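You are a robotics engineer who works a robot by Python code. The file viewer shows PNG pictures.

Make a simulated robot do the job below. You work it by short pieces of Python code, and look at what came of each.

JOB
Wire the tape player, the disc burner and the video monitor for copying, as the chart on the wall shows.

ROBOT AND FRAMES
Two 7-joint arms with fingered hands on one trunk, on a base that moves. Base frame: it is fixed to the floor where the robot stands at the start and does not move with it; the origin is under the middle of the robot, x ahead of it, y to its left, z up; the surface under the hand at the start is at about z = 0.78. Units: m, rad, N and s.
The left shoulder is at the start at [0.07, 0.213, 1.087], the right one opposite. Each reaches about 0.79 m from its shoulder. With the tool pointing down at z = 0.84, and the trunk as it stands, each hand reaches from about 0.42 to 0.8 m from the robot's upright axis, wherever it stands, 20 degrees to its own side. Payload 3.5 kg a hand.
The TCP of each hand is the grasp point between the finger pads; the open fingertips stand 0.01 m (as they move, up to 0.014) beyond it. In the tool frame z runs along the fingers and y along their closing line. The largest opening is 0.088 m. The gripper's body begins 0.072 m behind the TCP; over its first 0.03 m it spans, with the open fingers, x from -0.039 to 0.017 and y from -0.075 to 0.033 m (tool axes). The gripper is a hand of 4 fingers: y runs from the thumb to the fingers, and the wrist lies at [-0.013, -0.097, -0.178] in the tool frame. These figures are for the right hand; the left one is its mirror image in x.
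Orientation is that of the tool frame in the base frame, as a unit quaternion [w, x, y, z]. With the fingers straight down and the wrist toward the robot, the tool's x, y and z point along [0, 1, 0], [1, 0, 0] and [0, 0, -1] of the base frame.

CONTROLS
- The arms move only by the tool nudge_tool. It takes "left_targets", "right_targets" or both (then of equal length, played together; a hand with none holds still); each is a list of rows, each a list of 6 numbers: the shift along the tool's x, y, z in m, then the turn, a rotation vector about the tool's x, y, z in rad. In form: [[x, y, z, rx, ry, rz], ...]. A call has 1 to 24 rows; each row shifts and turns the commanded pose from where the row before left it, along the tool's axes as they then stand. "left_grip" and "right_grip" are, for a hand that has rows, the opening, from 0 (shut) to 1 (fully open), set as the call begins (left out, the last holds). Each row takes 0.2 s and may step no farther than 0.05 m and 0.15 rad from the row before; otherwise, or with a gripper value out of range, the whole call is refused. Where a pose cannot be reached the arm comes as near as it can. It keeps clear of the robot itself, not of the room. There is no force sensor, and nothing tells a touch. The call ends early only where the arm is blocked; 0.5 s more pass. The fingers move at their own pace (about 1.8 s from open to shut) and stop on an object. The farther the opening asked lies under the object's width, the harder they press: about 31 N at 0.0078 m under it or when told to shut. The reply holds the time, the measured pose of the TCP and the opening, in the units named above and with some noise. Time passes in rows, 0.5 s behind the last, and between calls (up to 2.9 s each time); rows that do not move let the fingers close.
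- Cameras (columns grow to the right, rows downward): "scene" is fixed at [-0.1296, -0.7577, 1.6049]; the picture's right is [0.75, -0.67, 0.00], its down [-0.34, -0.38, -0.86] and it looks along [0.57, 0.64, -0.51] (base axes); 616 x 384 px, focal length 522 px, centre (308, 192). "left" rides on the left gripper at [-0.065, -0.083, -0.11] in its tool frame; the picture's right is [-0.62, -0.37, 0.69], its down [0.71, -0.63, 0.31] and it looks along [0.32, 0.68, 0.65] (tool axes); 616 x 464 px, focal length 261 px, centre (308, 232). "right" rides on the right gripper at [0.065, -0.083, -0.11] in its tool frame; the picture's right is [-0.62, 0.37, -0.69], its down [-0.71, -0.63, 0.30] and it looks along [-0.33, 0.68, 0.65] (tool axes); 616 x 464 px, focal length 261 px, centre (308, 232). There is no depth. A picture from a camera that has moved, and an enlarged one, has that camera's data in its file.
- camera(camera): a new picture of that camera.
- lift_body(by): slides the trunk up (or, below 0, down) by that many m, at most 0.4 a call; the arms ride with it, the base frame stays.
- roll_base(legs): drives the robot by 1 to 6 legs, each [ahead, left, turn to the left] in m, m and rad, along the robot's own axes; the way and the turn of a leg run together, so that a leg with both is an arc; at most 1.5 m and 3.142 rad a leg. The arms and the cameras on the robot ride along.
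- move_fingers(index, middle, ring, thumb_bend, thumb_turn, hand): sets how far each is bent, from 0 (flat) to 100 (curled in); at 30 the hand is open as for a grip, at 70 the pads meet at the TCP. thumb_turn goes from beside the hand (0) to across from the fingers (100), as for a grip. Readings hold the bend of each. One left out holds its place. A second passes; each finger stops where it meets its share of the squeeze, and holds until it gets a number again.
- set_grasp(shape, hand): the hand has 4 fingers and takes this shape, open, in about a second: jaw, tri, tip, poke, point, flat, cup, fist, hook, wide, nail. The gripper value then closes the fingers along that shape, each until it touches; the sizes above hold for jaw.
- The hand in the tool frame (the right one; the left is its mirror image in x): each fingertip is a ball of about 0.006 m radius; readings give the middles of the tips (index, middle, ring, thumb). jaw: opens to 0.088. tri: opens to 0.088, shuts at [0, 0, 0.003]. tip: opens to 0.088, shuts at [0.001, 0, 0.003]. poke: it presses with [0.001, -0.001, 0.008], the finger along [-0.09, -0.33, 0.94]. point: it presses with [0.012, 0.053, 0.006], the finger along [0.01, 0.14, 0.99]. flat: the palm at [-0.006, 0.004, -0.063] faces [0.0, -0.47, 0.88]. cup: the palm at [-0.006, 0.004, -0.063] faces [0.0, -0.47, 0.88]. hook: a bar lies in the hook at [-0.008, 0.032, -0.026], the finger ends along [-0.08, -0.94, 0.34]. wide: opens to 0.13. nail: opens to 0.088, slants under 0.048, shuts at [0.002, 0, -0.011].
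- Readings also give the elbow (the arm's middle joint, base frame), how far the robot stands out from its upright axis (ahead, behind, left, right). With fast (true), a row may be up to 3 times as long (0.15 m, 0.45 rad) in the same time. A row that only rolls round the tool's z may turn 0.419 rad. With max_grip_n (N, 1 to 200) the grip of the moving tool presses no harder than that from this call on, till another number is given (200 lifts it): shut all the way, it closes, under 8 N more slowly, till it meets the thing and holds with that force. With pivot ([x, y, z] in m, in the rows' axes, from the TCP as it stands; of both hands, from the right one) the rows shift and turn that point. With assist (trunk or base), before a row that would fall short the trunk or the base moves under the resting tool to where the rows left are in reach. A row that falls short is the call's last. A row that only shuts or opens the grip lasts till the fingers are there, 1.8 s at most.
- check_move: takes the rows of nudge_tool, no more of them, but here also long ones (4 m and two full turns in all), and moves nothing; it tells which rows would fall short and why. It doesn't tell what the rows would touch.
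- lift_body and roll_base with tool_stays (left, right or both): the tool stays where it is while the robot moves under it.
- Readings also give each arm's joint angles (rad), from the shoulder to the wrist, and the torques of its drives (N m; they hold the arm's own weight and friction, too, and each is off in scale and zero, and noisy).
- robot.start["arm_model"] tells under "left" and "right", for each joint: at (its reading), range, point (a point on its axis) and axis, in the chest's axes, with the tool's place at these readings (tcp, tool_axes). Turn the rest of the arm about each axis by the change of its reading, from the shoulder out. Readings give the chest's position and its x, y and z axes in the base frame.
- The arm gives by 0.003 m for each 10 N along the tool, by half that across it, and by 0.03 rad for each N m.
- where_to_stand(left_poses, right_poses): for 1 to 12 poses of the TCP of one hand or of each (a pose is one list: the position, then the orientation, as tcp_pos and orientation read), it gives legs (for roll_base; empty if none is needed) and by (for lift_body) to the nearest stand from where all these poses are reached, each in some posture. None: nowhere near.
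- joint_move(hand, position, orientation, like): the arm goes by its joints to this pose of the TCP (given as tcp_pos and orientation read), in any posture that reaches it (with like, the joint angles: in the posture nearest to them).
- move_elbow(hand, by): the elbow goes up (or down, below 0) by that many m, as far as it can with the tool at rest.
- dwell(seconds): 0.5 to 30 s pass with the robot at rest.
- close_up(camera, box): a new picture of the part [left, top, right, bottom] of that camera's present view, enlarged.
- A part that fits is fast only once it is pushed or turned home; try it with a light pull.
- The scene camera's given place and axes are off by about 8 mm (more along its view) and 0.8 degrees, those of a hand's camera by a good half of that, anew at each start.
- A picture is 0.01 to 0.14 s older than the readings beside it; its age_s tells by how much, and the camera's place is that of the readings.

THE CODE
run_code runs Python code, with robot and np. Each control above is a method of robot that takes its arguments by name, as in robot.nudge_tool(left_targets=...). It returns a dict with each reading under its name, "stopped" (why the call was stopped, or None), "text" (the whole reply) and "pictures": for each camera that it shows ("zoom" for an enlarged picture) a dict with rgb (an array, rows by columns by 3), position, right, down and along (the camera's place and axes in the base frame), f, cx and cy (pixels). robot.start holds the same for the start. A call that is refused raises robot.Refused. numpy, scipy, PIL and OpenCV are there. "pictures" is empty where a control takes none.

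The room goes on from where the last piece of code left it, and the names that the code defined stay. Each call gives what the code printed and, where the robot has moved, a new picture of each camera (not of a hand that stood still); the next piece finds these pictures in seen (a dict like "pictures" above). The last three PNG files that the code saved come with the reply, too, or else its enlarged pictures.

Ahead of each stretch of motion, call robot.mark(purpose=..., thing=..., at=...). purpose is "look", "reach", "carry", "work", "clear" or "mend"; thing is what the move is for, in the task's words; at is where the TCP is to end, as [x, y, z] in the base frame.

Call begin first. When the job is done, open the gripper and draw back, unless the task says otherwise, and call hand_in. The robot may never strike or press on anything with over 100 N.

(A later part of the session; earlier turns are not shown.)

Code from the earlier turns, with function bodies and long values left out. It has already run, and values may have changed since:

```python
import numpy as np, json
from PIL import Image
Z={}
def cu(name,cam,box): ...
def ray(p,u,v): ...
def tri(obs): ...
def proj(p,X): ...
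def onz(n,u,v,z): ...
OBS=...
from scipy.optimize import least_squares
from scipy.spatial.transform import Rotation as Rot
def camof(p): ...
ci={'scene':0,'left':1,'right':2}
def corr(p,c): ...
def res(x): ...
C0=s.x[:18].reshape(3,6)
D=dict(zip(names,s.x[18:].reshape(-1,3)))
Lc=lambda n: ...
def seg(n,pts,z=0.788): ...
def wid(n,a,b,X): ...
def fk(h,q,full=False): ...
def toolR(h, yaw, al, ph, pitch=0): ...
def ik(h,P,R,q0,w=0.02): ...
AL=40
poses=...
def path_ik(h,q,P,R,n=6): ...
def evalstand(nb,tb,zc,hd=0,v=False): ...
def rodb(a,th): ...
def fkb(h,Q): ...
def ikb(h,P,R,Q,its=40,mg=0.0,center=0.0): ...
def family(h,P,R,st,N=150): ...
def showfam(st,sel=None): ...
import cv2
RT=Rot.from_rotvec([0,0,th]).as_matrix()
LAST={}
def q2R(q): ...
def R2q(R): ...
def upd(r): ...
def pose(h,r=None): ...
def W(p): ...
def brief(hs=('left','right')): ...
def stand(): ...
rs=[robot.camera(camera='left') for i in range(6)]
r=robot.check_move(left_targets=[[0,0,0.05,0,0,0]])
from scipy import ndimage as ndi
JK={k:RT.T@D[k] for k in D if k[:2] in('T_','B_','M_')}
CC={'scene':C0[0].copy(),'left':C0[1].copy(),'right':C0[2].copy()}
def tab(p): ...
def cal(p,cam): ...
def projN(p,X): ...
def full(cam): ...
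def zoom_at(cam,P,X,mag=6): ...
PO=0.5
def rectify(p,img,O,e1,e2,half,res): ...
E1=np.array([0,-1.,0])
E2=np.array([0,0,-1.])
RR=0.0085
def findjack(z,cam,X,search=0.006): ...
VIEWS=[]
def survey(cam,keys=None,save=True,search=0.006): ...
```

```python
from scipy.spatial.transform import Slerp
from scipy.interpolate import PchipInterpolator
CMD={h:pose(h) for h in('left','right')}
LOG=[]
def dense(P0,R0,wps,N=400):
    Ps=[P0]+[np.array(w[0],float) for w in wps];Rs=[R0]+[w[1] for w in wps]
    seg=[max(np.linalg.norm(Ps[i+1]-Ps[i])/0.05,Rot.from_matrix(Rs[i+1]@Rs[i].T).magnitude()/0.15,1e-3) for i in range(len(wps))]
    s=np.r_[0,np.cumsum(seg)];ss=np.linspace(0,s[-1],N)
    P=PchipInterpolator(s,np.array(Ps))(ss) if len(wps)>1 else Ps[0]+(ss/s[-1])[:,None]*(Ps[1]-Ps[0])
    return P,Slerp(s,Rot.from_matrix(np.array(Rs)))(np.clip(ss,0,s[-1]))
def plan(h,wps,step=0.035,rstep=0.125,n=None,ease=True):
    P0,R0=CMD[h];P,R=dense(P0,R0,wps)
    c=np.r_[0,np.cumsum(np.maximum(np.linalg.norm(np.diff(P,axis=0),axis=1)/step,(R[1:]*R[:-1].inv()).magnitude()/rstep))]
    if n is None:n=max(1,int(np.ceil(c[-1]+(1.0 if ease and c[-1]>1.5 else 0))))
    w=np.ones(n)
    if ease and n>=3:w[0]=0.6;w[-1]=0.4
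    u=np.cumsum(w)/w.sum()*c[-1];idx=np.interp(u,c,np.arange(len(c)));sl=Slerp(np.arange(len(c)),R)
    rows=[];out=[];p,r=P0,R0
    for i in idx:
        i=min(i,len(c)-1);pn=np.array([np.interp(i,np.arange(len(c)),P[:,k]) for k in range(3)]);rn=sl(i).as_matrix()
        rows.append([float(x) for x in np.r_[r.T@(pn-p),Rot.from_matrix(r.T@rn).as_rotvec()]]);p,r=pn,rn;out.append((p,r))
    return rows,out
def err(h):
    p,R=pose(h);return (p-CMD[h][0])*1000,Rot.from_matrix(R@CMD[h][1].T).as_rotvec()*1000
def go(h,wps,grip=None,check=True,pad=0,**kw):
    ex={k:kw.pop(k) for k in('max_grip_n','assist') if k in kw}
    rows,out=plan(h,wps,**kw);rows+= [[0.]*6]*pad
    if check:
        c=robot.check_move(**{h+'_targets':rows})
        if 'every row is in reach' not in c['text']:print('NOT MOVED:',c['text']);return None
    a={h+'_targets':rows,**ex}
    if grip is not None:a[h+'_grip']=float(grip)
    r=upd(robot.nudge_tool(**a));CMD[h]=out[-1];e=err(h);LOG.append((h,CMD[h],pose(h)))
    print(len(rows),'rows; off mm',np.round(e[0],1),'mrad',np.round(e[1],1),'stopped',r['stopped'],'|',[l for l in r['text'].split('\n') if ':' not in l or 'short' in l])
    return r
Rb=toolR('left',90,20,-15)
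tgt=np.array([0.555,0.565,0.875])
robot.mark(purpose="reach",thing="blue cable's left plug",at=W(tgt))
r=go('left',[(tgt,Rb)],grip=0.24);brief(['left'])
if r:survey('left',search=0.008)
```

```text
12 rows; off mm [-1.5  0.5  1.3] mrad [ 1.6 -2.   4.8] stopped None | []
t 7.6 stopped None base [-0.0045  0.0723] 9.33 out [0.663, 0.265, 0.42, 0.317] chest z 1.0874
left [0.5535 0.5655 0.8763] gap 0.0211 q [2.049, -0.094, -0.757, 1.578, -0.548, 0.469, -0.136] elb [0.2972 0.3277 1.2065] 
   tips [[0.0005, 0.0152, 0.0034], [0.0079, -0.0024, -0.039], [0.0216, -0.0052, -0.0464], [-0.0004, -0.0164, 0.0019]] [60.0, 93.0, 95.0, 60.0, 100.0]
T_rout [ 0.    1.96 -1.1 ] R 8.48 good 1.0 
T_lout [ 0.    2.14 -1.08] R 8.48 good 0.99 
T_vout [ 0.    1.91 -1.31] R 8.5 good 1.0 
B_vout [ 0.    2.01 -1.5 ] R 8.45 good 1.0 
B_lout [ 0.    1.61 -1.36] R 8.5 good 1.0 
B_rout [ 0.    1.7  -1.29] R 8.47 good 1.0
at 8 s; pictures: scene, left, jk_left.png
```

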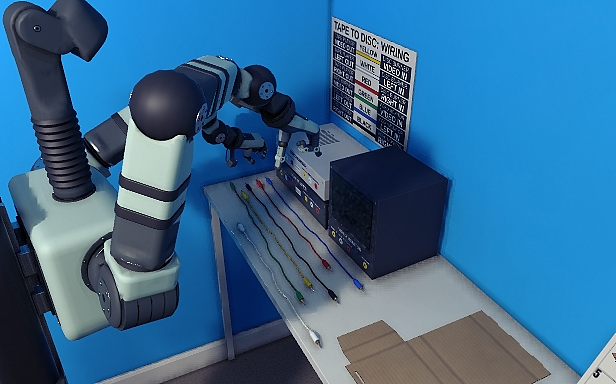

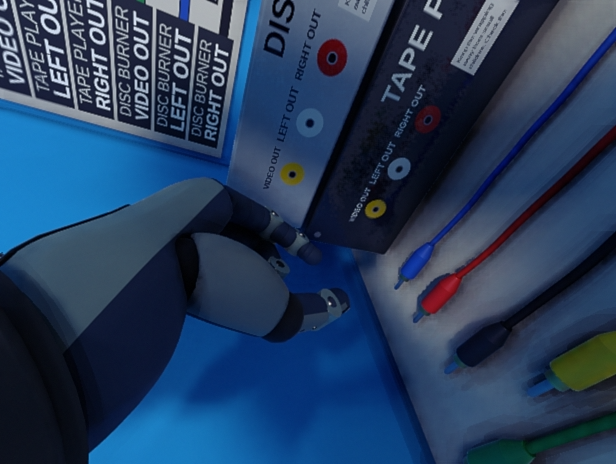

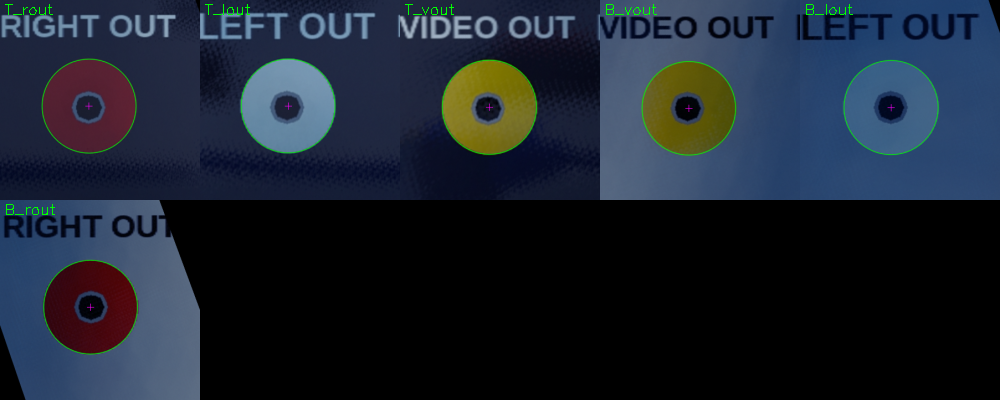

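```python
cu('h1_f','left',[270,225,390,315]);cu('h1_b','left',[375,232,495,328]);cu('h1_k','left',[430,300,616,440])
print(LAST['left_tcp_pos'],LAST['left_orientation'],{k:v for k,v in Z['h1_f'].items() if k!='rgb'})
def mount(V):
    p=tab(V['P']);T,R=V['pose'];return R.T@(p['position']-T),R.T@np.array([p['right'],p['down'],p['along']]).T
for V in VIEWS:
    if V['cam']!='scene':print(V['cam'],mount(V)[0],mount(V)[1].T.ravel())
```

```text
[0.681, 0.403, 0.8763] [-0.003, 0.759, 0.614, 0.216] {'position': array([0.5589, 0.332 , 0.934 ]), 'right': array([-0.2138, -0.3023, -0.9289]), 'down': array([-0.3819,  0.9011, -0.2054]), 'along': array([ 0.8992,  0.3108, -0.308 ]), 'f': 1339.8, 'cx': 195.1, 'cy': 36.9, 'age_s': 0.048}
left [-0.0641 -0.0827 -0.1102] [-0.6201 -0.3664  0.6937  0.7139 -0.6303  0.3052  0.3253  0.6845  0.6524]
right [ 0.0657 -0.0808 -0.1115] [-0.6221  0.3661 -0.6921 -0.7121 -0.6318  0.3058 -0.3253  0.6831  0.6539]
left [-0.0656 -0.0815 -0.1111] [-0.6221 -0.3675  0.6913  0.7126 -0.6316  0.3056  0.3243  0.6828  0.6547]
at 8 s; pictures: 096_zoom.png, 097_zoom.png, 098_zoom.png
```

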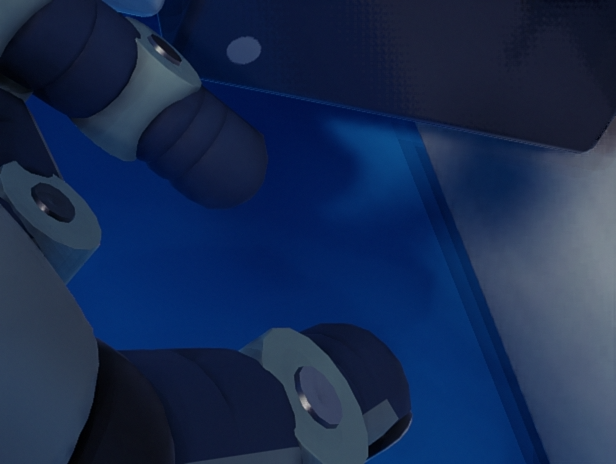

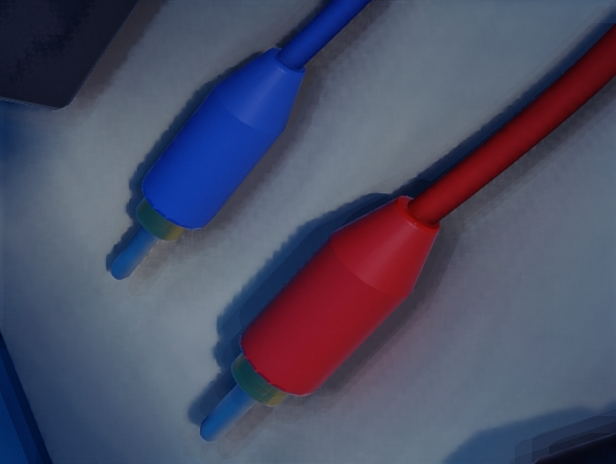

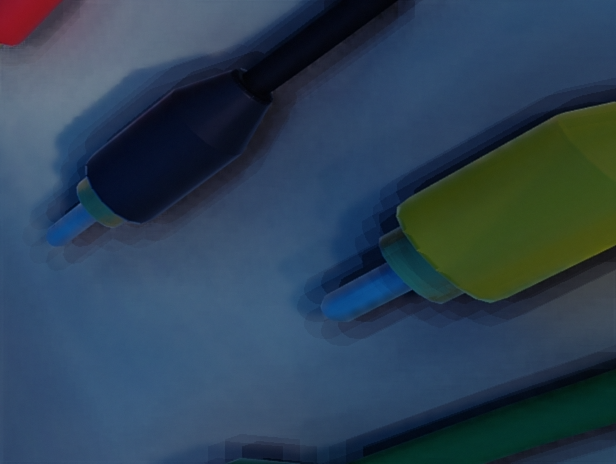

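```python
DIM=dict(rp=.0016,sp=.013,rc=.00415,sc=.018,rb=.00575,sb=.040,rk=.003,sk=.050)
def unit(v):v=np.array(v,float);return v/np.linalg.norm(v)
def contour(tip,a,C,dm=None):
    # a: unit direction the pin points. returns 3D contour points, tangents, outward dirs, part index
    d=dm or DIM;out=[]
    v=C-tip;e1=v-(v@a)*a;L=np.linalg.norm(e1);e1=e1/L;e2=np.cross(a,e1)
    def side(s0,s1,r0,r1,n,part):
        k=(r0-r1)/(s1-s0)
        for s in np.linspace(s0,s1,n):
            r=r0+(r1-r0)*(s-s0)/(s1-s0);ax=(C-(tip-s*a))@a
            c=np.clip((r+k*ax)/L,-.99,.99)
            for sg in(1,-1):
                m=c*e1+sg*np.sqrt(1-c*c)*e2;out.append((tip-s*a+r*m,-a-k*m,m,part))
    def rim(s,r,n,part,sgn=1):
        for t in np.linspace(-1.25,1.25,n):
            m=sgn*(np.cos(t)*e1)+np.sin(t)*e2;out.append((tip-s*a+r*m,np.cross(a,m),a*sgn,part))
    side(d['rp'],d['sp'],d['rp'],d['rp'],14,0)
    c0=tip-d['rp']*a;w=unit(C-c0);f=unit(a-(a@w)*w);g=np.cross(w,f)
    for t in np.linspace(-1.3,1.3,12):
        m=np.cos(t)*f+np.sin(t)*g;out.append((c0+d['rp']*m,np.cross(w,m),m,0))
    side(d['sp']+.0005,d['sc'],d['rc'],d['rc'],5,1);rim(d['sp'],d['rc'],12,1,1 if v@a<d['sp']*-1 else -1)
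    side(d['sc']+.001,d['sb']-.001,d['rb'],d['rb'],22,2);rim(d['sc'],d['rb'],16,2,1 if v@a<d['sc']*-1 else -1)
    side(d['sb']+.001,d['sk']-.001,d['rb']-(d['rb']-d['rk'])*.1,d['rk']+(d['rb']-d['rk'])*.1,9,3)
    return [np.array(x) for x in zip(*out)]
def hull(p,tip,a,rings):
    e1=unit(np.cross(a,[.1,.2,1]));e2=np.cross(a,e1);t=np.linspace(0,2*np.pi,40)[:,None]
    return cv2.convexHull(np.vstack([projN(p,tip-s*a+r*(np.cos(t)*e1+np.sin(t)*e2)) for s,r in rings]).astype('f4'))
def edges(p,G,tip,a,w,occ=(),dm=None):
    d=dm or DIM;X,T,O,part=contour(tip,a,p['position'],d);uv=projN(p,X)
    t=projN(p,X+1e-4*T)-uv;n=np.c_[-t[:,1],t[:,0]];n/=np.linalg.norm(n,axis=1)[:,None]
    hb=hull(p,tip,a,[(d['sc'],d['rb']),(d['sb'],d['rb'])]);hc=hull(p,tip,a,[(d['sp'],d['rc']),(d['sc'],d['rc'])])
    H,Wd=G.shape[:2];ok=(uv[:,0]>4)&(uv[:,0]<Wd-4)&(uv[:,1]>4)&(uv[:,1]<H-4)
    for i in range(len(X)):
        pt=(float(uv[i,0]),float(uv[i,1]))
        if part[i] in(0,1) and cv2.pointPolygonTest(hb,pt,True)>-3:ok[i]=False
        if part[i]==0 and cv2.pointPolygonTest(hc,pt,True)>-3:ok[i]=False
        for o in occ:
            if cv2.pointPolygonTest(o,pt,True)>-4:ok[i]=False
    rr=np.arange(-w-1,w+1.01,.5);xy=uv[:,None]+n[:,None]*rr[None,:,None]-PO
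    S=np.stack([ndi.map_coordinates(G[...,c],[xy[...,1],xy[...,0]],order=1,mode='nearest') for c in range(3)],-1)
    g=np.linalg.norm(S[:,4:]-S[:,:-4],axis=2);r2=rr[2:-2];gw=g*np.exp(-.5*(r2/(w*.8))**2)
    j=gw.argmax(1);near=np.abs(r2[None]-r2[j][:,None])<=2;wt=np.clip(g-.6*g[np.arange(len(j)),j][:,None],0,None)*near
    off=(wt*r2).sum(1)/wt.sum(1).clip(1e-6);st=g[np.arange(len(j)),j];ok&=st>2.5
    return uv+n*off[:,None],n,ok,np.minimum(st/10,1)
def prep(z):return cv2.GaussianBlur(255*(z['rgb'].astype('f4')/255)**0.7,(0,0),1.0)
def ang2a(y,pt):return np.array([np.cos(y)*np.cos(pt),np.sin(y)*np.cos(pt),np.sin(pt)])
def fitplug(views,tip,a,prior=None,ws=(14,10,6,4,3),occ=None,dm=None):
    # views: list of (calibrated camera, picture)
    x=np.r_[tip,np.arctan2(a[1],a[0]),np.arcsin(a[2])];Gs=[prep(z) for p,z in views]
    for w in ws:
        Es=[edges(p,G,x[:3],ang2a(*x[3:]),w,occ[i] if occ else (),dm) for i,((p,z),G) in enumerate(zip(views,Gs))]
        def f(x):
            a=ang2a(*x[3:]);r=[]
            for (p,z),(e,n,ok,st) in zip(views,Es):
                r.append((((projN(p,contour(x[:3],a,p['position'],dm)[0])-e)*n).sum(1)*st)[ok]/max(1,w/3))
            r=np.concatenate(r);r=np.sign(r)*np.sqrt(np.log1p(r*r))
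            return np.r_[r,prior(x[:3],a)] if prior else r
        s=least_squares(f,x,x_scale=[1e-3]*3+[.03]*2,max_nfev=12);x=s.x
    tip,a=x[:3],ang2a(*x[3:]);vis=[]
    for (p,z),(e,n,ok,st) in zip(views,Es):
        I=(255*(z['rgb']/255.)**0.6).astype('u1').copy();uv=projN(p,contour(tip,a,p['position'],dm)[0]);r=((uv-e)*n).sum(1)
        for u,o,rr in zip(uv,ok,r):
            if o:cv2.circle(I,(int((u[0]-PO)*8),int((u[1]-PO)*8)),10,(0,255,0) if abs(rr)<1.5 else(255,0,255),-1,cv2.LINE_AA,3)
        vis.append(I)
    return dict(tip=tip,a=a,vis=vis,inl=float((np.abs(r[ok])<1.5).mean()),n=int(ok.sum()),Es=Es)
def savevis(name,ims,cols=2):
    H=max(i.shape[0] for i in ims);ims=[np.pad(i,((0,H-i.shape[0]),(0,616-i.shape[1]),(0,0))) for i in ims]
    while len(ims)%cols and len(ims)>cols:ims.append(np.zeros_like(ims[0]))
    Image.fromarray(np.vstack([np.hstack(ims[i:i+cols]) for i in range(0,len(ims),cols)])).save(name+'.png')
def initplug(p,tipuv,rearuv,z=0.788):
    A=onz(p,*tipuv,z);B=onz(p,*rearuv,z);return A,unit(A-B),np.linalg.norm(A-B)
p=cal(Z['h1_b'],'left');out=[]
for tu,ru in(((117,276),(292,60)),((204,438),(424,212))):
    A,a,L=initplug(p,tu,ru);F=fitplug([(p,Z['h1_b'])],A,a,prior=lambda t,a:[a[2]/.01]);print(A,a,L,'->',F['tip'],F['a'],F['inl'],F['n']);out+=F['vis']
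savevis('fit',out)
```

```text
[0.5937 0.601  0.788 ] [0.0101 0.9999 0.    ] 0.05041474709349954 -> [0.5901 0.5975 0.792 ] [-0.0031  1.     -0.0003] 0.8095238095238095 126
[0.5611 0.6    0.788 ] [0.0099 1.     0.    ] 0.05090507704862076 -> [0.5624 0.6    0.7866] [ 0.0141  0.9999 -0.0048] 0.7857142857142857 126
at 8 s; pictures: fit.png
```

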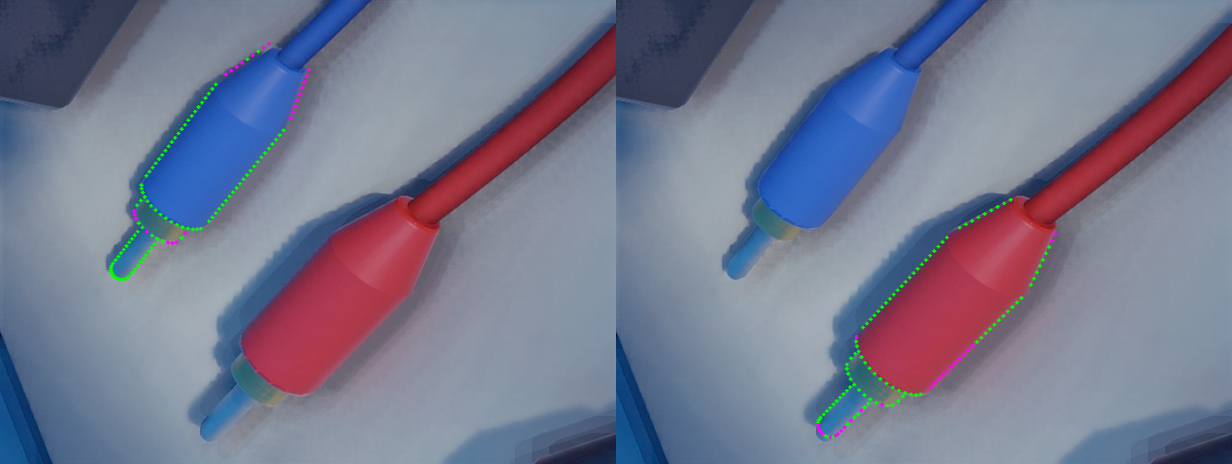

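```python
def nuv(z,u,v):return (np.array([u,v])-[z['cx'],z['cy']])/z['f']
strip=lambda p:{k:v for k,v in p.items() if k!='rgb'}
if not any(V['t']==0 for V in VIEWS):
    V0={c:dict(cam=c,P=strip(robot.start['pictures'][c]),ob={},t=0,pose=pose(c,robot.start) if c!='scene' else None) for c in('scene','left','right')}
    for k,o in OBS.items():
        for n,u,v in o:V0[camof(Z[n])]['ob'][k]=(nuv(Z[n],u+.5,v+.5),None)
    VIEWS[:0]=list(V0.values())
V=VIEWS[-1]
for k,n,u,v in(('blueL','h1_b',116,277),('redL','h1_b',204,439),('blackL','h1_k',49,243),('yelL','h1_k',321,314)):V['ob'][k]=(nuv(Z[n],u,v),None)
V['ob']['tscrewL']=(nuv(Z['h1_f'],244,50.5),None)
TIPOBS=[('left',np.array(LAST['left_fingertips'][0]),nuv(Z['h1_f'],219,159)),('left',np.array(LAST['left_fingertips'][3]),nuv(Z['h1_f'],355,379))]
PTS={k:RT.T@D[k] for k in D};PTS.update(JK)
def orth(B):U,_,Vt=np.linalg.svd(B);return U@Vt
def nominal():
    N={}
    for h in('left','right'):
        ms=[]
        for V in VIEWS:
            if V['cam'] in('left','right'):
                t,B=mount(V)
                if V['cam']!=h:t=t*[-1,1,1];B=np.diag([-1,1,1])@B@np.diag([-1,1,1])
                ms.append((t,B))
        N[h]=(np.mean([m[0] for m in ms],0),orth(np.mean([m[1] for m in ms],0)))
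    return N
def camfrom(T,R,t,B,P):
    q=dict(P);q['position']=T+R@t;q['right'],q['down'],q['along']=(R@B).T;return q
def handpose(V,wp=0.5):
    t,B=NOM[V['cam']];p=tab(V['P']);R1=orth(np.array([p['right'],p['down'],p['along']]).T)@B.T;T1=p['position']-R1@t
    T2,R2=V['pose'];return wp*T1+(1-wp)*T2,orth(wp*R1+(1-wp)*R2)
def BA(wp=0.5,sp=.0005,sr=.0012,verbose=True):
    global NOM,ZP
    NOM=nominal();cnt={}
    for V in VIEWS:
        for k in V['ob']:cnt[k]=cnt.get(k,0)+1
    nm=[k for k in PTS if k in cnt];hv=[i for i,V in enumerate(VIEWS) if V['cam']!='scene']
    base={i:(camfrom(*handpose(VIEWS[i],wp),*NOM[VIEWS[i]['cam']],VIEWS[i]['P']) if i in hv else tab(VIEWS[i]['P'])) for i in range(len(VIEWS))}
    ix={k:i for i,k in enumerate(nm)};pl=[ix[k] for k in nm if k[:-1] in('blue','red','black','yel','green','white')]
    OB=[(np.array([ix[k] for k in V['ob']],int),np.array([o[0] for o in V['ob'].values()]).reshape(-1,2),np.array([(0.35 if o[1] else 1.5) for o in V['ob'].values()])/(3000 if V['cam']=='scene' else 1400)*(2 if V['cam']=='scene' else 1)) for V in VIEWS]
    def f(x):
        C=x[:18].reshape(3,6);E=x[18:18+6*len(hv)].reshape(-1,6);X=x[18+6*len(hv):].reshape(-1,3);r=[]
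        for i,V in enumerate(VIEWS):
            if not len(OB[i][0]):continue
            p=corr(base[i],C[ci[V['cam']]]+(E[hv.index(i)] if i in hv else 0));d=X[OB[i][0]]-p['position'];z=d@p['along']
            q=((np.c_[d@p['right']/z,d@p['down']/z]-OB[i][1])/OB[i][2][:,None]).ravel();r.append(np.sign(q)*2*np.sqrt(np.log1p(q*q/4)))
        for h,X1,uv in TIPOBS:
            p=corr(camfrom(np.zeros(3),np.eye(3),*NOM[h],{}),C[ci[h]]);d=X1-p['position'];z=d@p['along'];r.append((np.array([d@p['right'],d@p['down']])-uv*z)/.0004)
        r+=[C[0]/np.array([.005,.005,.008,.008,.008,.008]),(C[1:]/np.array([.003,.003,.004,.005,.005,.005])).ravel(),(E/np.array([sp]*3+[sr]*3)).ravel()]
        r.append((X[pl,2]-X[pl,2].mean())/.0004)
        for pre in'TBM':
            J=X[[ix[k] for k in nm if k.startswith(pre+'_')]];r.append((J[:,2]-J[:,2].mean())/.0001)
            r.append((J[:,0]-np.polyval(np.polyfit(J[:,1],J[:,0],1),J[:,1]))/.0001)
        return np.concatenate(r)
    x0=np.r_[np.array([CC[c] for c in('scene','left','right')]).ravel(),np.zeros(6*len(hv)),np.array([PTS[k] for k in nm]).ravel()]
    s=least_squares(f,x0,x_scale=.001,max_nfev=15);x=s.x;sd=np.sqrt(np.diag(np.linalg.pinv(s.jac.T@s.jac)))
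    for c in ci:CC[c]=x[:18].reshape(3,6)[ci[c]]
    X=x[18+6*len(hv):].reshape(-1,3);SX=sd[18+6*len(hv):].reshape(-1,3)
    for k in nm:
        PTS[k]=X[ix[k]]
        if k in JK:JK[k]=X[ix[k]]
    ZP=X[pl,2].mean()
    if verbose:
        print('cost',round(s.cost,1),len(s.fun),'plug z',ZP,SX[pl,2].min())
        for c in ci:print(c,np.round(CC[c]*1000,1),'+-',np.round(sd[:18].reshape(3,6)[ci[c]]*1000,1))
        print('view err rms',np.round(x[18:18+6*len(hv)].reshape(-1,6).std(0)*1000,2))
        for k in nm:
            if k in JK or (verbose>1):print(k,PTS[k],np.round(SX[ix[k]]*1000,1))
    return s
for wp in(0,1):print(wp,BA(wp=wp,verbose=0).cost)
s=BA(verbose=2)
```

```text
0 36.9276599276593
1 41.97758203246286
cost 34.7 330 plug z 0.784817831371002 0.0012130863299801822
scene [-0.5 -4.1 -0.6 -3.8 -8.3 -4.2] +- [3.2 2.5 4.  1.7 2.2 3. ]
left [-0.3  4.8  9.9 -7.3 -8.3  4.9] +- [0.4 0.5 1.6 1.9 1.8 2. ]
right [-0.5  2.4 -3.8 -1.4 -3.7 -1.4] +- [1.4 1.2 1.5 2.2 2.6 1.9]
view err rms [0.33 0.17 0.17 0.14 0.92 0.22]
B_vin [0.6278 0.391  0.893 ] [1.2 1.1 0.9]
B_lin [0.6279 0.3551 0.893 ] [1.3 1.1 0.9]
B_rin [0.628  0.3194 0.893 ] [1.3 1.1 0.9]
T_vin [0.6283 0.3811 0.8194] [1.4 1.1 1. ]
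T_lin [0.6284 0.3453 0.8194] [1.4 1.1 1. ]
T_rin [0.6284 0.3094 0.8194] [1.4 1.2 1. ]
T_rout [0.6281 0.4838 0.8194] [1.3 1.1 1. ]
T_lout [0.628  0.5197 0.8194] [1.3 1.1 1. ]
T_vout [0.6279 0.5556 0.8194] [1.3 1.1 1. ]
B_vout [0.6275 0.5456 0.8931] [1.2 1.1 0.9]
M_vin [0.6249 0.2083 0.8073] [1.6 1.3 1.1]
M_lin [0.6262 0.1724 0.8073] [1.6 1.4 1.1]
M_rin [0.6275 0.1366 0.8073] [1.7 1.4 1.1]
M_vout [0.6302 0.0617 0.8073] [1.8 1.5 1.1]
blueL [0.5936 0.6065 0.7847] [1.6 1.4 1.2]
redL [0.5602 0.6047 0.7849] [1.4 1.3 1.2]
blackL [0.5218 0.6005 0.7848] [1.3 1.3 1.2]
yelL [0.4949 0.5629 0.7849] [1.3 1.2 1.2]
greenL [0.4809 0.6282 0.7848] [1.4 1.3 1.2]
redR [0.5613 0.0981 0.7848] [1.7 1.5 1.2]
blueR [0.5942 0.0007 0.7848] [1.9 1.6 1.2]
blackR [ 0.5227 -0.0053  0.7848] [1.8 1.6 1.2]
yelR [0.4896 0.0566 0.7848] [1.7 1.5 1.2]
greenR [0.4514 0.0232 0.7848] [1.7 1.6 1.2]
whiteR [ 0.4269 -0.1016  0.7848] [1.9 1.9 1.2]
whiteL [0.426  0.4035 0.7848] [1.3 1.1 1.2]
chartBL [0.8437 0.6413 0.9545] [2.9 1.9 1.6]
card [ 0.4709 -0.0882  0.7804] [1.9 1.8 1.7]
monBR [0.6331 0.0298 0.7857] [2.1 1.6 2. ]
bscrew [0.6277 0.2801 0.9242] [2.4 2.  2.5]
tscrew [0.6288 0.2705 0.8558] [1.5 1.2 1.1]
tscrewL [0.6277 0.5916 0.8562] [1.7 1.4 1.1]
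foot [0.4321 0.6165 0.0137] [3.5 3.2 6. ]
B_lout [0.6276 0.5098 0.893 ] [1.2 1.1 0.9]
B_rout [0.6277 0.474  0.893 ] [1.2 1.1 0.9]
at 8 s; pictures: none, as the robot has not moved
```

```python
cu('h1_hand','left',[160,160,380,350])
def toolcam(h,P):return corr(camfrom(np.zeros(3),np.eye(3),*NOM[h],P),CC[h])
pt=toolcam('left',full('left'));print(pt['position'])
for nm,uv,x in[('i',(322,252),0),('dip',(305,232),-.001),('pip',(278,211),-.002),('prox',(250,197),-.003),('mcp',(222,181),-.004),('mcp2',(205,177),-.004),('th1',(345,313),0),('th2',(320,331),0),('th3',(280,342),-.002),('th4',(230,330),-.004)]:
    o,d=ray(pt,*uv);X=o+d*(x-o[0])/d[0];print(nm,X, 'n-offset',round((Rb@X)[0]*1000,1),round((toolR('left',90,20,-10)@X)[0]*1000,1))
```

```text
[-0.0586 -0.0787 -0.1025]
i [0.     0.0221 0.0139] n-offset 24.7 24.0
dip [-0.001   0.0368  0.0054] n-offset 36.9 37.1
pip [-0.002   0.0472 -0.014 ] n-offset 42.3 44.3
prox [-0.003   0.0466 -0.0354] n-offset 36.7 40.3
mcp [-0.004   0.0482 -0.0531] n-offset 34.0 39.1
mcp2 [-0.004   0.0439 -0.0628] n-offset 27.4 33.2
th1 [ 0.     -0.0246  0.0023] n-offset -23.2 -23.8
th2 [ 0.     -0.0356 -0.022 ] n-offset -39.7 -38.7
th3 [-0.002  -0.0421 -0.0462] n-offset -51.7 -48.9
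th4 [-0.004  -0.0403 -0.0643] n-offset -54.2 -50.0
at 8 s; pictures: 099_zoom.png
```

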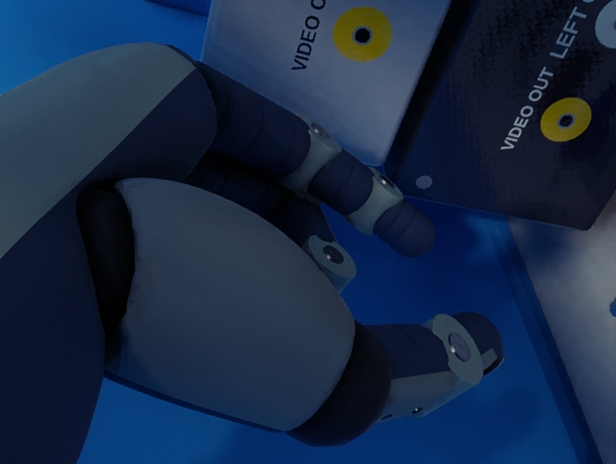

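```python
tgt=np.array([0.5925,0.5765,0.806])
robot.mark(purpose="reach",thing="blue cable's left plug",at=W([0.5925,0.5765,0.791]))
r=go('left',[([0.583,0.575,0.835],Rb),(tgt,Rb)],step=0.025);brief(['left'])
V=survey('left',save=False)
cu('h2_b','left',[265,215,405,320])
```

```text
5 rows; off mm [0.7 0.7 2.3] mrad [ 1.6 -2.   4.8] stopped None | []
t 9.1 stopped None base [-0.0045  0.0723] 9.33 out [0.704, 0.265, 0.427, 0.317] chest z 1.0874
left [0.5932 0.5772 0.8083] gap 0.0211 q [1.831, -0.003, -0.67, 1.278, -0.4, 0.429, -0.038] elb [0.3137 0.3533 1.1436] 
   tips [[0.0005, 0.0152, 0.0034], [0.0079, -0.0024, -0.039], [0.0216, -0.0052, -0.0464], [-0.0004, -0.0164, 0.0019]] [60.0, 93.0, 95.0, 60.0, 100.0]
T_rout [ 0.    0.11 -1.21] R 8.53 good 1.0 
T_lout [ 0.    0.12 -1.23] R 8.53 good 0.99 
T_vout [ 0.    0.1  -1.26] R 8.54 good 1.0 
B_vout [ 0.    0.23 -1.22] R 8.56 good 1.0 
B_lout [ 0.    0.23 -1.15] R 8.61 good 1.0
at 9 s; pictures: scene, left, 107_zoom.png, 108_zoom.png, 109_zoom.png
```

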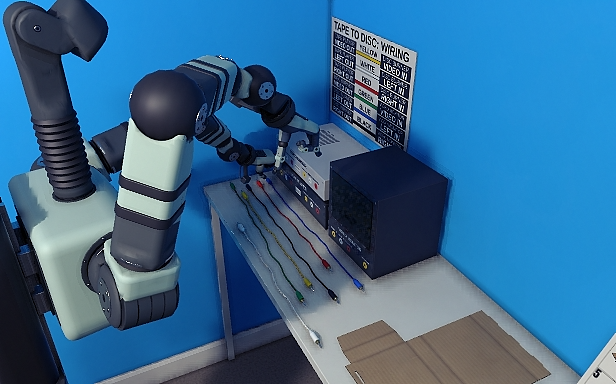

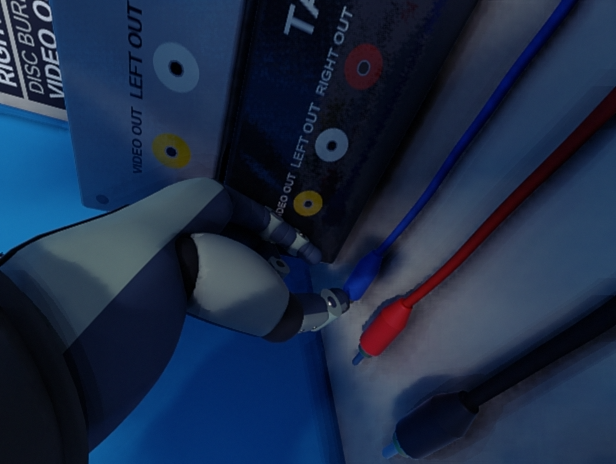

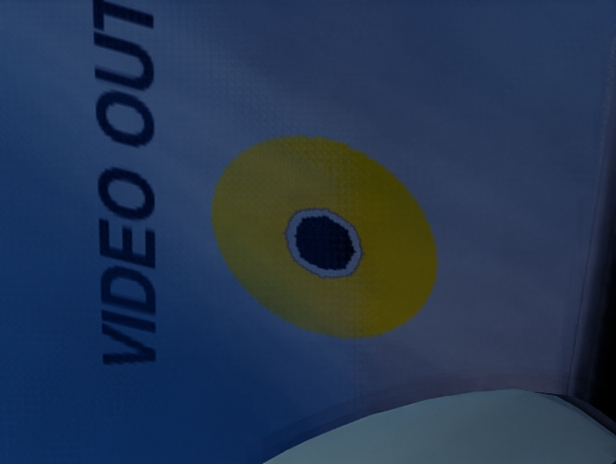

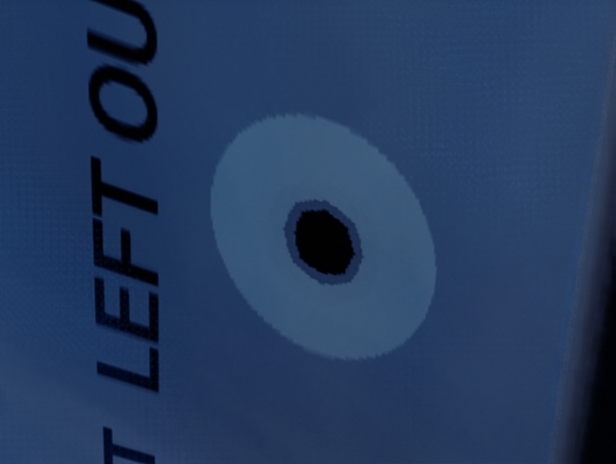

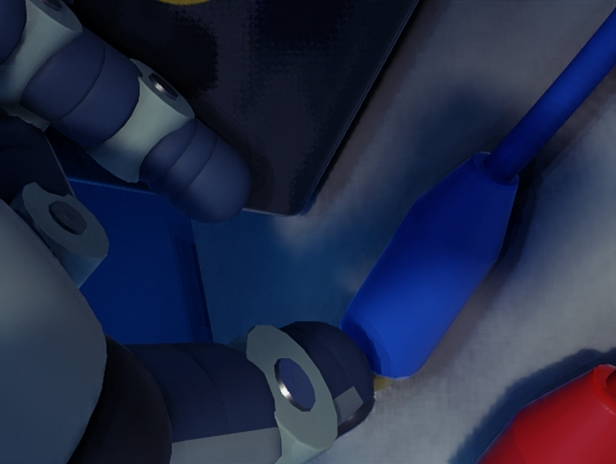

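```python
cu('h2_r','left',[335,280,435,380])
p=cal(Z['h2_b'],'left')
s=BA(verbose=1)
def truepose(V,s=None):
    # hand pose of a view, refined against the known jacks
    h=V['cam'];T,R=handpose(V);ks=[k for k in V['ob'] if k in JK]
    def mk(e):return T+e[:3],Rot.from_rotvec(e[3:]).as_matrix()@R
    def f(e):
        p=corr(camfrom(*mk(e),*NOM[h],{}),CC[h]);r=[e[:3]/.0005,e[3:]/.0012]
        for k in ks:
            d=JK[k]-p['position'];z=d@p['along'];r.append((np.array([d@p['right'],d@p['down']])/z-V['ob'][k][0])*1400/.4)
        return np.concatenate(r)
    return mk(least_squares(f,np.zeros(6),x_scale=.001,loss='soft_l1').x)
def wcam(h,TR,z):return corr(camfrom(*TR,*NOM[h],z),CC[h])
TR=truepose(V);print(TR[0],CMD['left'][0],Rot.from_matrix(TR[1]@CMD['left'][1].T).as_rotvec())
p=wcam('left',TR,Z['h2_b'])
A=onz(p,497,167,ZP);print('rear',A)
F=fitplug([(p,Z['h2_b'])],A+[0,.05,0],np.array([0,1.,0]),prior=lambda t,a:[a[2]/.003,(t[2]-ZP)/.003]);print(F['tip'],F['a'],F['inl']);out=F['vis']
p=wcam('left',TR,Z['h2_r']);F=fitplug([(p,Z['h2_r'])],PTS['redL'],np.array([0,1.,0]),prior=lambda t,a:[a[2]/.003,(t[2]-ZP)/.003]);print(F['tip'],F['a'],F['inl'],PTS['redL'],PTS['blueL']);out+=F['vis']
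savevis('fit',out)
```

```text
cost 36.2 346 plug z 0.7842934755743484 0.0010852808309092083
scene [-0.2 -4.1 -2.  -4.  -8.4 -4.2] +- [3.  2.5 3.6 1.7 2.  2.7]
left [-0.5  4.7  9.8 -8.2 -8.3  5.2] +- [0.4 0.5 1.5 1.7 1.6 1.7]
right [-0.4  2.5 -3.8 -1.7 -3.7 -1.7] +- [1.4 1.2 1.4 2.1 2.3 1.8]
view err rms [0.37 0.16 0.19 0.12 0.84 0.24]
B_vin [0.628  0.3912 0.8926] [1.1 1.1 0.8]
B_lin [0.6281 0.3553 0.8926] [1.1 1.1 0.8]
B_rin [0.6282 0.3195 0.8926] [1.2 1.1 0.8]
T_vin [0.6285 0.3813 0.8188] [1.2 1.1 0.8]
T_lin [0.6285 0.3455 0.8188] [1.2 1.1 0.8]
T_rin [0.6286 0.3095 0.8188] [1.3 1.1 0.8]
T_rout [0.6282 0.4841 0.8188] [1.2 1.1 0.8]
T_lout [0.6282 0.52   0.8188] [1.2 1.1 0.8]
T_vout [0.6281 0.556  0.8188] [1.2 1.1 0.8]
B_vout [0.6276 0.546  0.8926] [1.1 1.1 0.8]
M_vin [0.6252 0.2084 0.8067] [1.4 1.2 0.9]
M_lin [0.6265 0.1724 0.8067] [1.5 1.3 1. ]
M_rin [0.6278 0.1365 0.8067] [1.5 1.3 1. ]
M_vout [0.6305 0.0615 0.8067] [1.7 1.4 1. ]
B_lout [0.6277 0.5102 0.8926] [1.1 1.1 0.8]
B_rout [0.6278 0.4743 0.8926] [1.1 1.1 0.8]
[0.5932 0.5765 0.8084] [0.5925 0.5765 0.806 ] [ 0.001  -0.0019  0.0046]
rear [0.5938 0.5557 0.7843]
[0.5918 0.6042 0.7854] [-0.01    0.9999 -0.0032] 0.6132075471698113
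[0.5595 0.6025 0.7855] [0.0041 1.     0.0006] 0.6694915254237288 [0.5601 0.6052 0.7844] [0.5935 0.6069 0.7842]
at 9 s; pictures: fit.png
```

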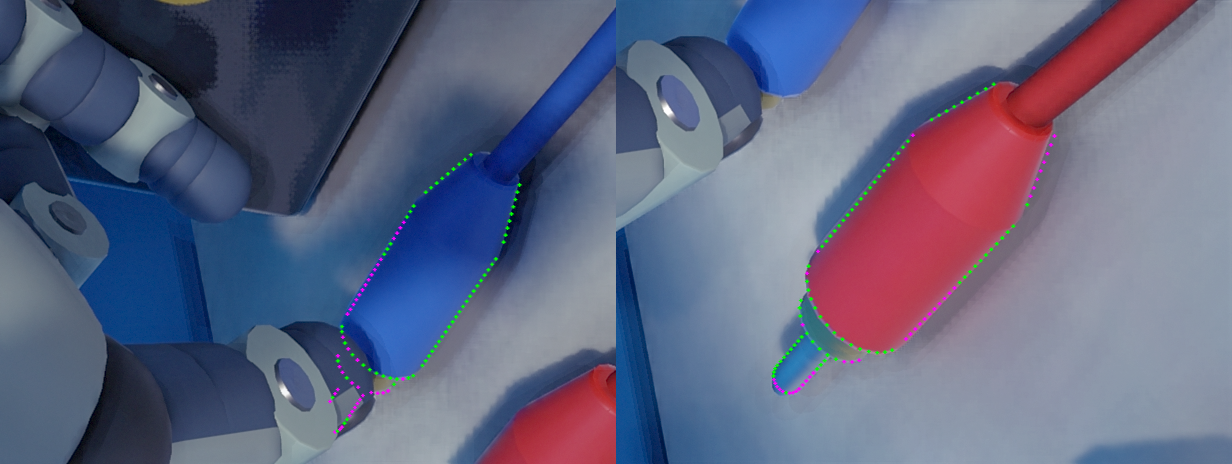

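```python
def rel(h,d,R=None):return (CMD[h][0]+np.array(d,float),CMD[h][1] if R is None else R)
def grip(h,g,n=1,**kw):
    r=upd(robot.nudge_tool(**{h+'_targets':[[0.]*6]*n,h+'_grip':float(g)},**kw));LOG.append((h,CMD[h],pose(h)));return r
r=go('left',[rel('left',[-.0004,-.0005,-.0176])],n=3);brief(['left']);print(LAST['left_joint torques'])
r=grip('left',0,max_grip_n=15);print(r['text'])
cu('g1','left',[255,215,395,320]);cu('g1s','scene',[215,150,305,206])
```

```text
3 rows; off mm [ 0.1 -0.2  5.9] mrad [ 2.  -4.7  4.3] stopped None | []
t 10.2 stopped None base [-0.0045  0.0723] 9.33 out [0.703, 0.265, 0.427, 0.318] chest z 1.0879
left [0.5922 0.5758 0.7943] gap 0.0215 q [1.792, 0.009, -0.656, 1.248, -0.379, 0.44, -0.033] elb [0.3174 0.359  1.1295] 
   tips [[0.0005, 0.0152, 0.0034], [0.0079, -0.0024, -0.039], [0.0216, -0.0052, -0.0464], [0.0011, -0.0155, 0.0024]] [60.0, 93.0, 95.0, 60.0, 100.0]
[13.35, -0.96, -2.1, -2.23, 0.15, -0.2, 0.08]
clock: 11.7
left_tcp_pos: [0.7214, 0.4029, 0.7942]
left_orientation: [0.0, 0.759, 0.614, 0.218]
left_finger_gap: 0.0063
left_shape: tip
left_bend: [71.0, 97.0, 97.0, 67.0, 100.0]
left_fingertips: [[-0.0022, 0.004, 0.002], [0.0072, -0.0028, -0.0445], [0.022, -0.0053, -0.0497], [0.0051, -0.0051, -0.0001]]
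left_joint angles: [1.792, 0.009, -0.656, 1.248, -0.377, 0.445, -0.033]
left_joint torques: [13.08, -0.82, -2.23, -1.51, -0.03, -0.22, 0.03]
left_elbow: [0.3995, 0.2646, 1.1295]
right_tcp_pos: [0.4634, -0.0547, 1.1288]
right_orientation: [0.0, 0.739, 0.674, 0.001]
right_finger_gap: 0.0862
right_shape: tip
right_bend: [31.0, 93.0, 95.0, 33.0, 97.0]
right_fingertips: [[0.0007, 0.048, 0.0018], [-0.0077, -0.0039, -0.0386], [-0.0205, -0.0063, -0.0469], [0.0001, -0.05, 0.0005]]
right_joint angles: [2.958, 0.202, 0.787, 1.881, 0.798, -0.524, 0.023]
right_joint torques: [7.04, 0.93, 2.65, -5.2, 0.08, 0.48, 0.07]
right_elbow: [0.1314, -0.1977, 1.3725]
left joints allow a turn about the tool's z of: [0.698, -1.571]
trunk travel left (down, up): [-0.65, 0.19]
robot x, y, heading: [0.0144, 0.071, -0.099]
stands out: [0.699, 0.265, 0.427, 0.318]
chest position: [0.0152, 0.0666, 1.0879]
chest axes: [[0.9956, -0.0938, -0.0022], [0.0938, 0.9956, 0.0003], [0.0021, -0.0005, 1.0]]
at 12 s; pictures: scene, left, 115_zoom.png, 116_zoom.png
```

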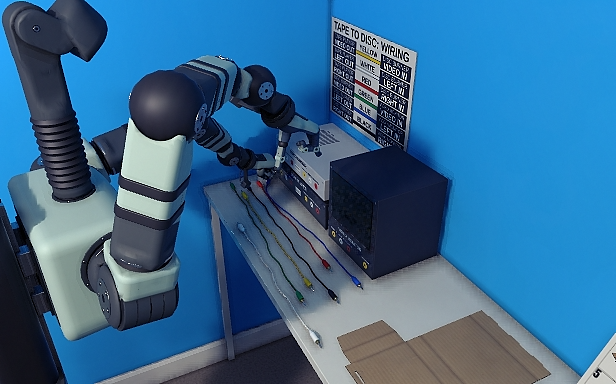

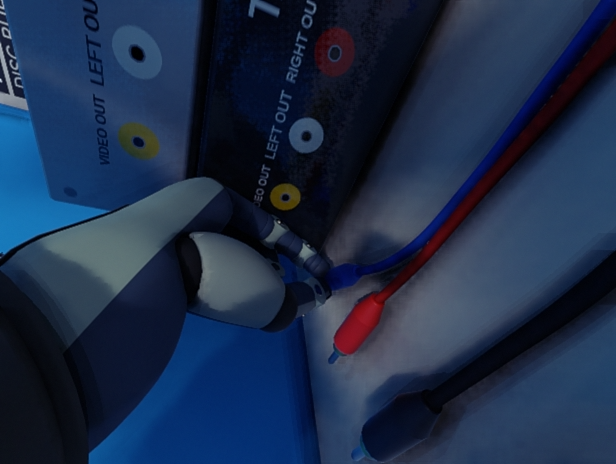

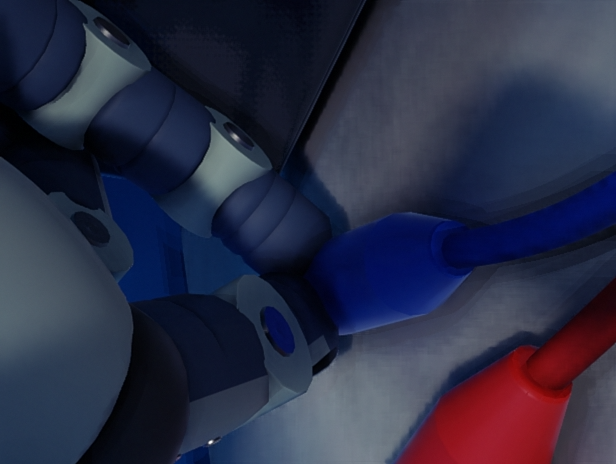

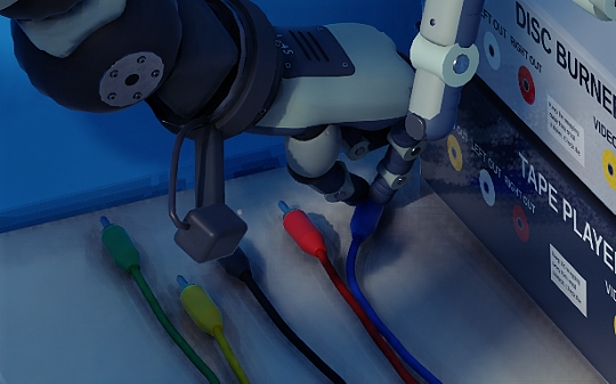

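```python
V=survey('left',save=False);TR=truepose(V);print(TR[0],Rot.from_matrix(TR[1]@CMD['left'][1].T).as_rotvec())
for f in LAST['left_fingertips']:print(TR[0]+TR[1]@f)
cu('g1r','left',[310,270,420,375]);cu('g1b','left',[280,230,383,307])
pl=wcam('left',TR,Z['g1']);ps=cal(Z['g1s'],'scene')
print('blue rear',tri([(pl,452,247),(ps,359,238)]),'red rear',tri([(pl,546,368),(ps,322,255)]))
p=wcam('left',TR,Z['g1r']);F=fitplug([(p,Z['g1r']),(ps,Z['g1s'])],PTS['redL'],np.array([0,1.,0]),ws=(10,6,4,3),prior=lambda t,a:[a[2]/.01]);print(F['tip'],F['a'],F['inl']);out=F['vis']
out+=[(255*(Z['g1b']['rgb']/255.)**0.5).astype('u1')]
savevis('fit',out)
```

```text
T_rout [ 0.   -0.09 -0.55] R 8.58 good 1.0 
T_lout [ 0.    0.06 -0.57] R 8.59 good 1.0 
T_vout [ 0.    0.18 -0.6 ] R 8.6 good 1.0 
B_vout [ 0.    0.15 -0.3 ] R 8.61 good 1.0 
B_lout [ 0.    0.03 -0.28] R 8.64 good 1.0 
[0.5934 0.5772 0.7944] [ 0.0038 -0.0067  0.0035]
[0.5979 0.5758 0.7929]
[0.579  0.5685 0.8363]
[0.5739 0.5806 0.8452]
[0.588  0.5819 0.7948]
blue rear (array([0.5807, 0.5595, 0.7845]), [0.2, 0.2]) red rear (array([0.5604, 0.554 , 0.7837]), [0.2, 0.2])
[0.5596 0.6033 0.7851] [0.0037 1.     0.0018] 0.9705882352941176
at 12 s; pictures: fit.png
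```

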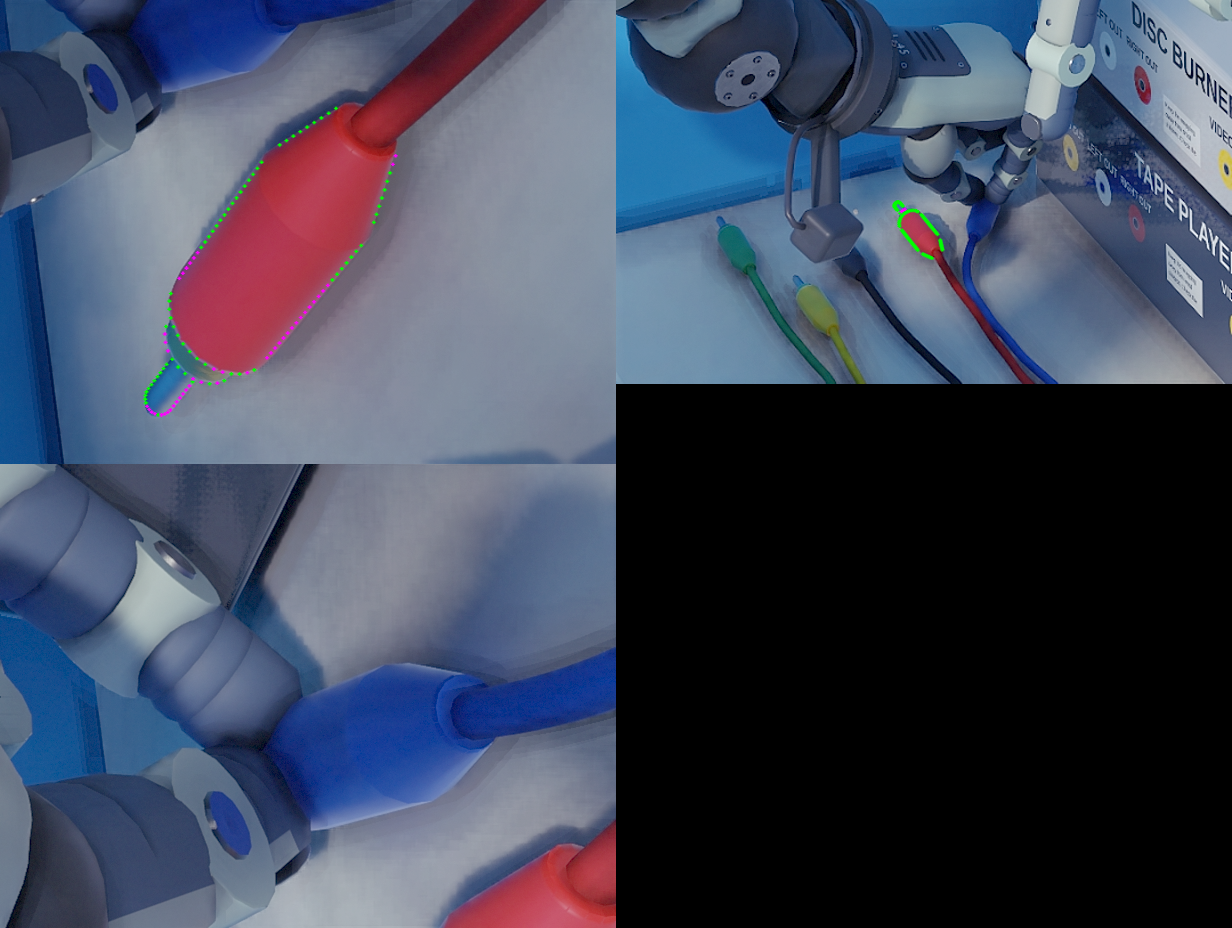

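```python
robot.mark(purpose="mend",thing="blue cable's left plug",at=W([0.590,0.576,0.808]))
r=go('left',[rel('left',[-.002,0,.017])],n=3,grip=0.22);brief(['left']);print(LAST['left_joint torques'])
V=survey('left',save=False);TR=truepose(V);print(TR[0]-CMD['left'][0])
cu('g2','left',[255,205,415,325]);cu('g2s','scene',[215,140,305,196]);cu('g2t','scene',[230,155,285,190])
```

```text
3 rows; off mm [-0.2  0.4  1.8] mrad [ 0.  -3.7  5.9] stopped None | []
t 12.8 stopped None base [-0.0045  0.0723] 9.33 out [0.702, 0.265, 0.428, 0.317] chest z 1.0865
left [0.5899 0.5764 0.8072] gap 0.0196 q [1.833, -0.002, -0.668, 1.288, -0.401, 0.436, -0.045] elb [0.31   0.3561 1.1433] 
   tips [[-0.0003, 0.0153, 0.0031], [0.0074, -0.0029, -0.0403], [0.0215, -0.0062, -0.0466], [-0.0001, -0.0171, 0.0026]] [61.0, 93.0, 95.0, 64.0, 100.0]
[15.75, -1.39, -2.75, -3.19, 0.19, 0.35, 0.04]
T_rout [ 0.   -0.44 -0.25] R 8.52 good 1.0 
T_lout [ 0.   -0.53 -0.24] R 8.53 good 1.0 
T_vout [ 0.   -0.6  -0.21] R 8.54 good 1.0 
B_vout [ 0.   -0.64 -0.37] R 8.55 good 1.0 
B_lout [ 0.   -0.57 -0.41] R 8.59 good 1.0 
[0.0007 0.0007 0.002 ]
at 13 s; pictures: scene, left, 134_zoom.png, 135_zoom.png, 136_zoom.png
```

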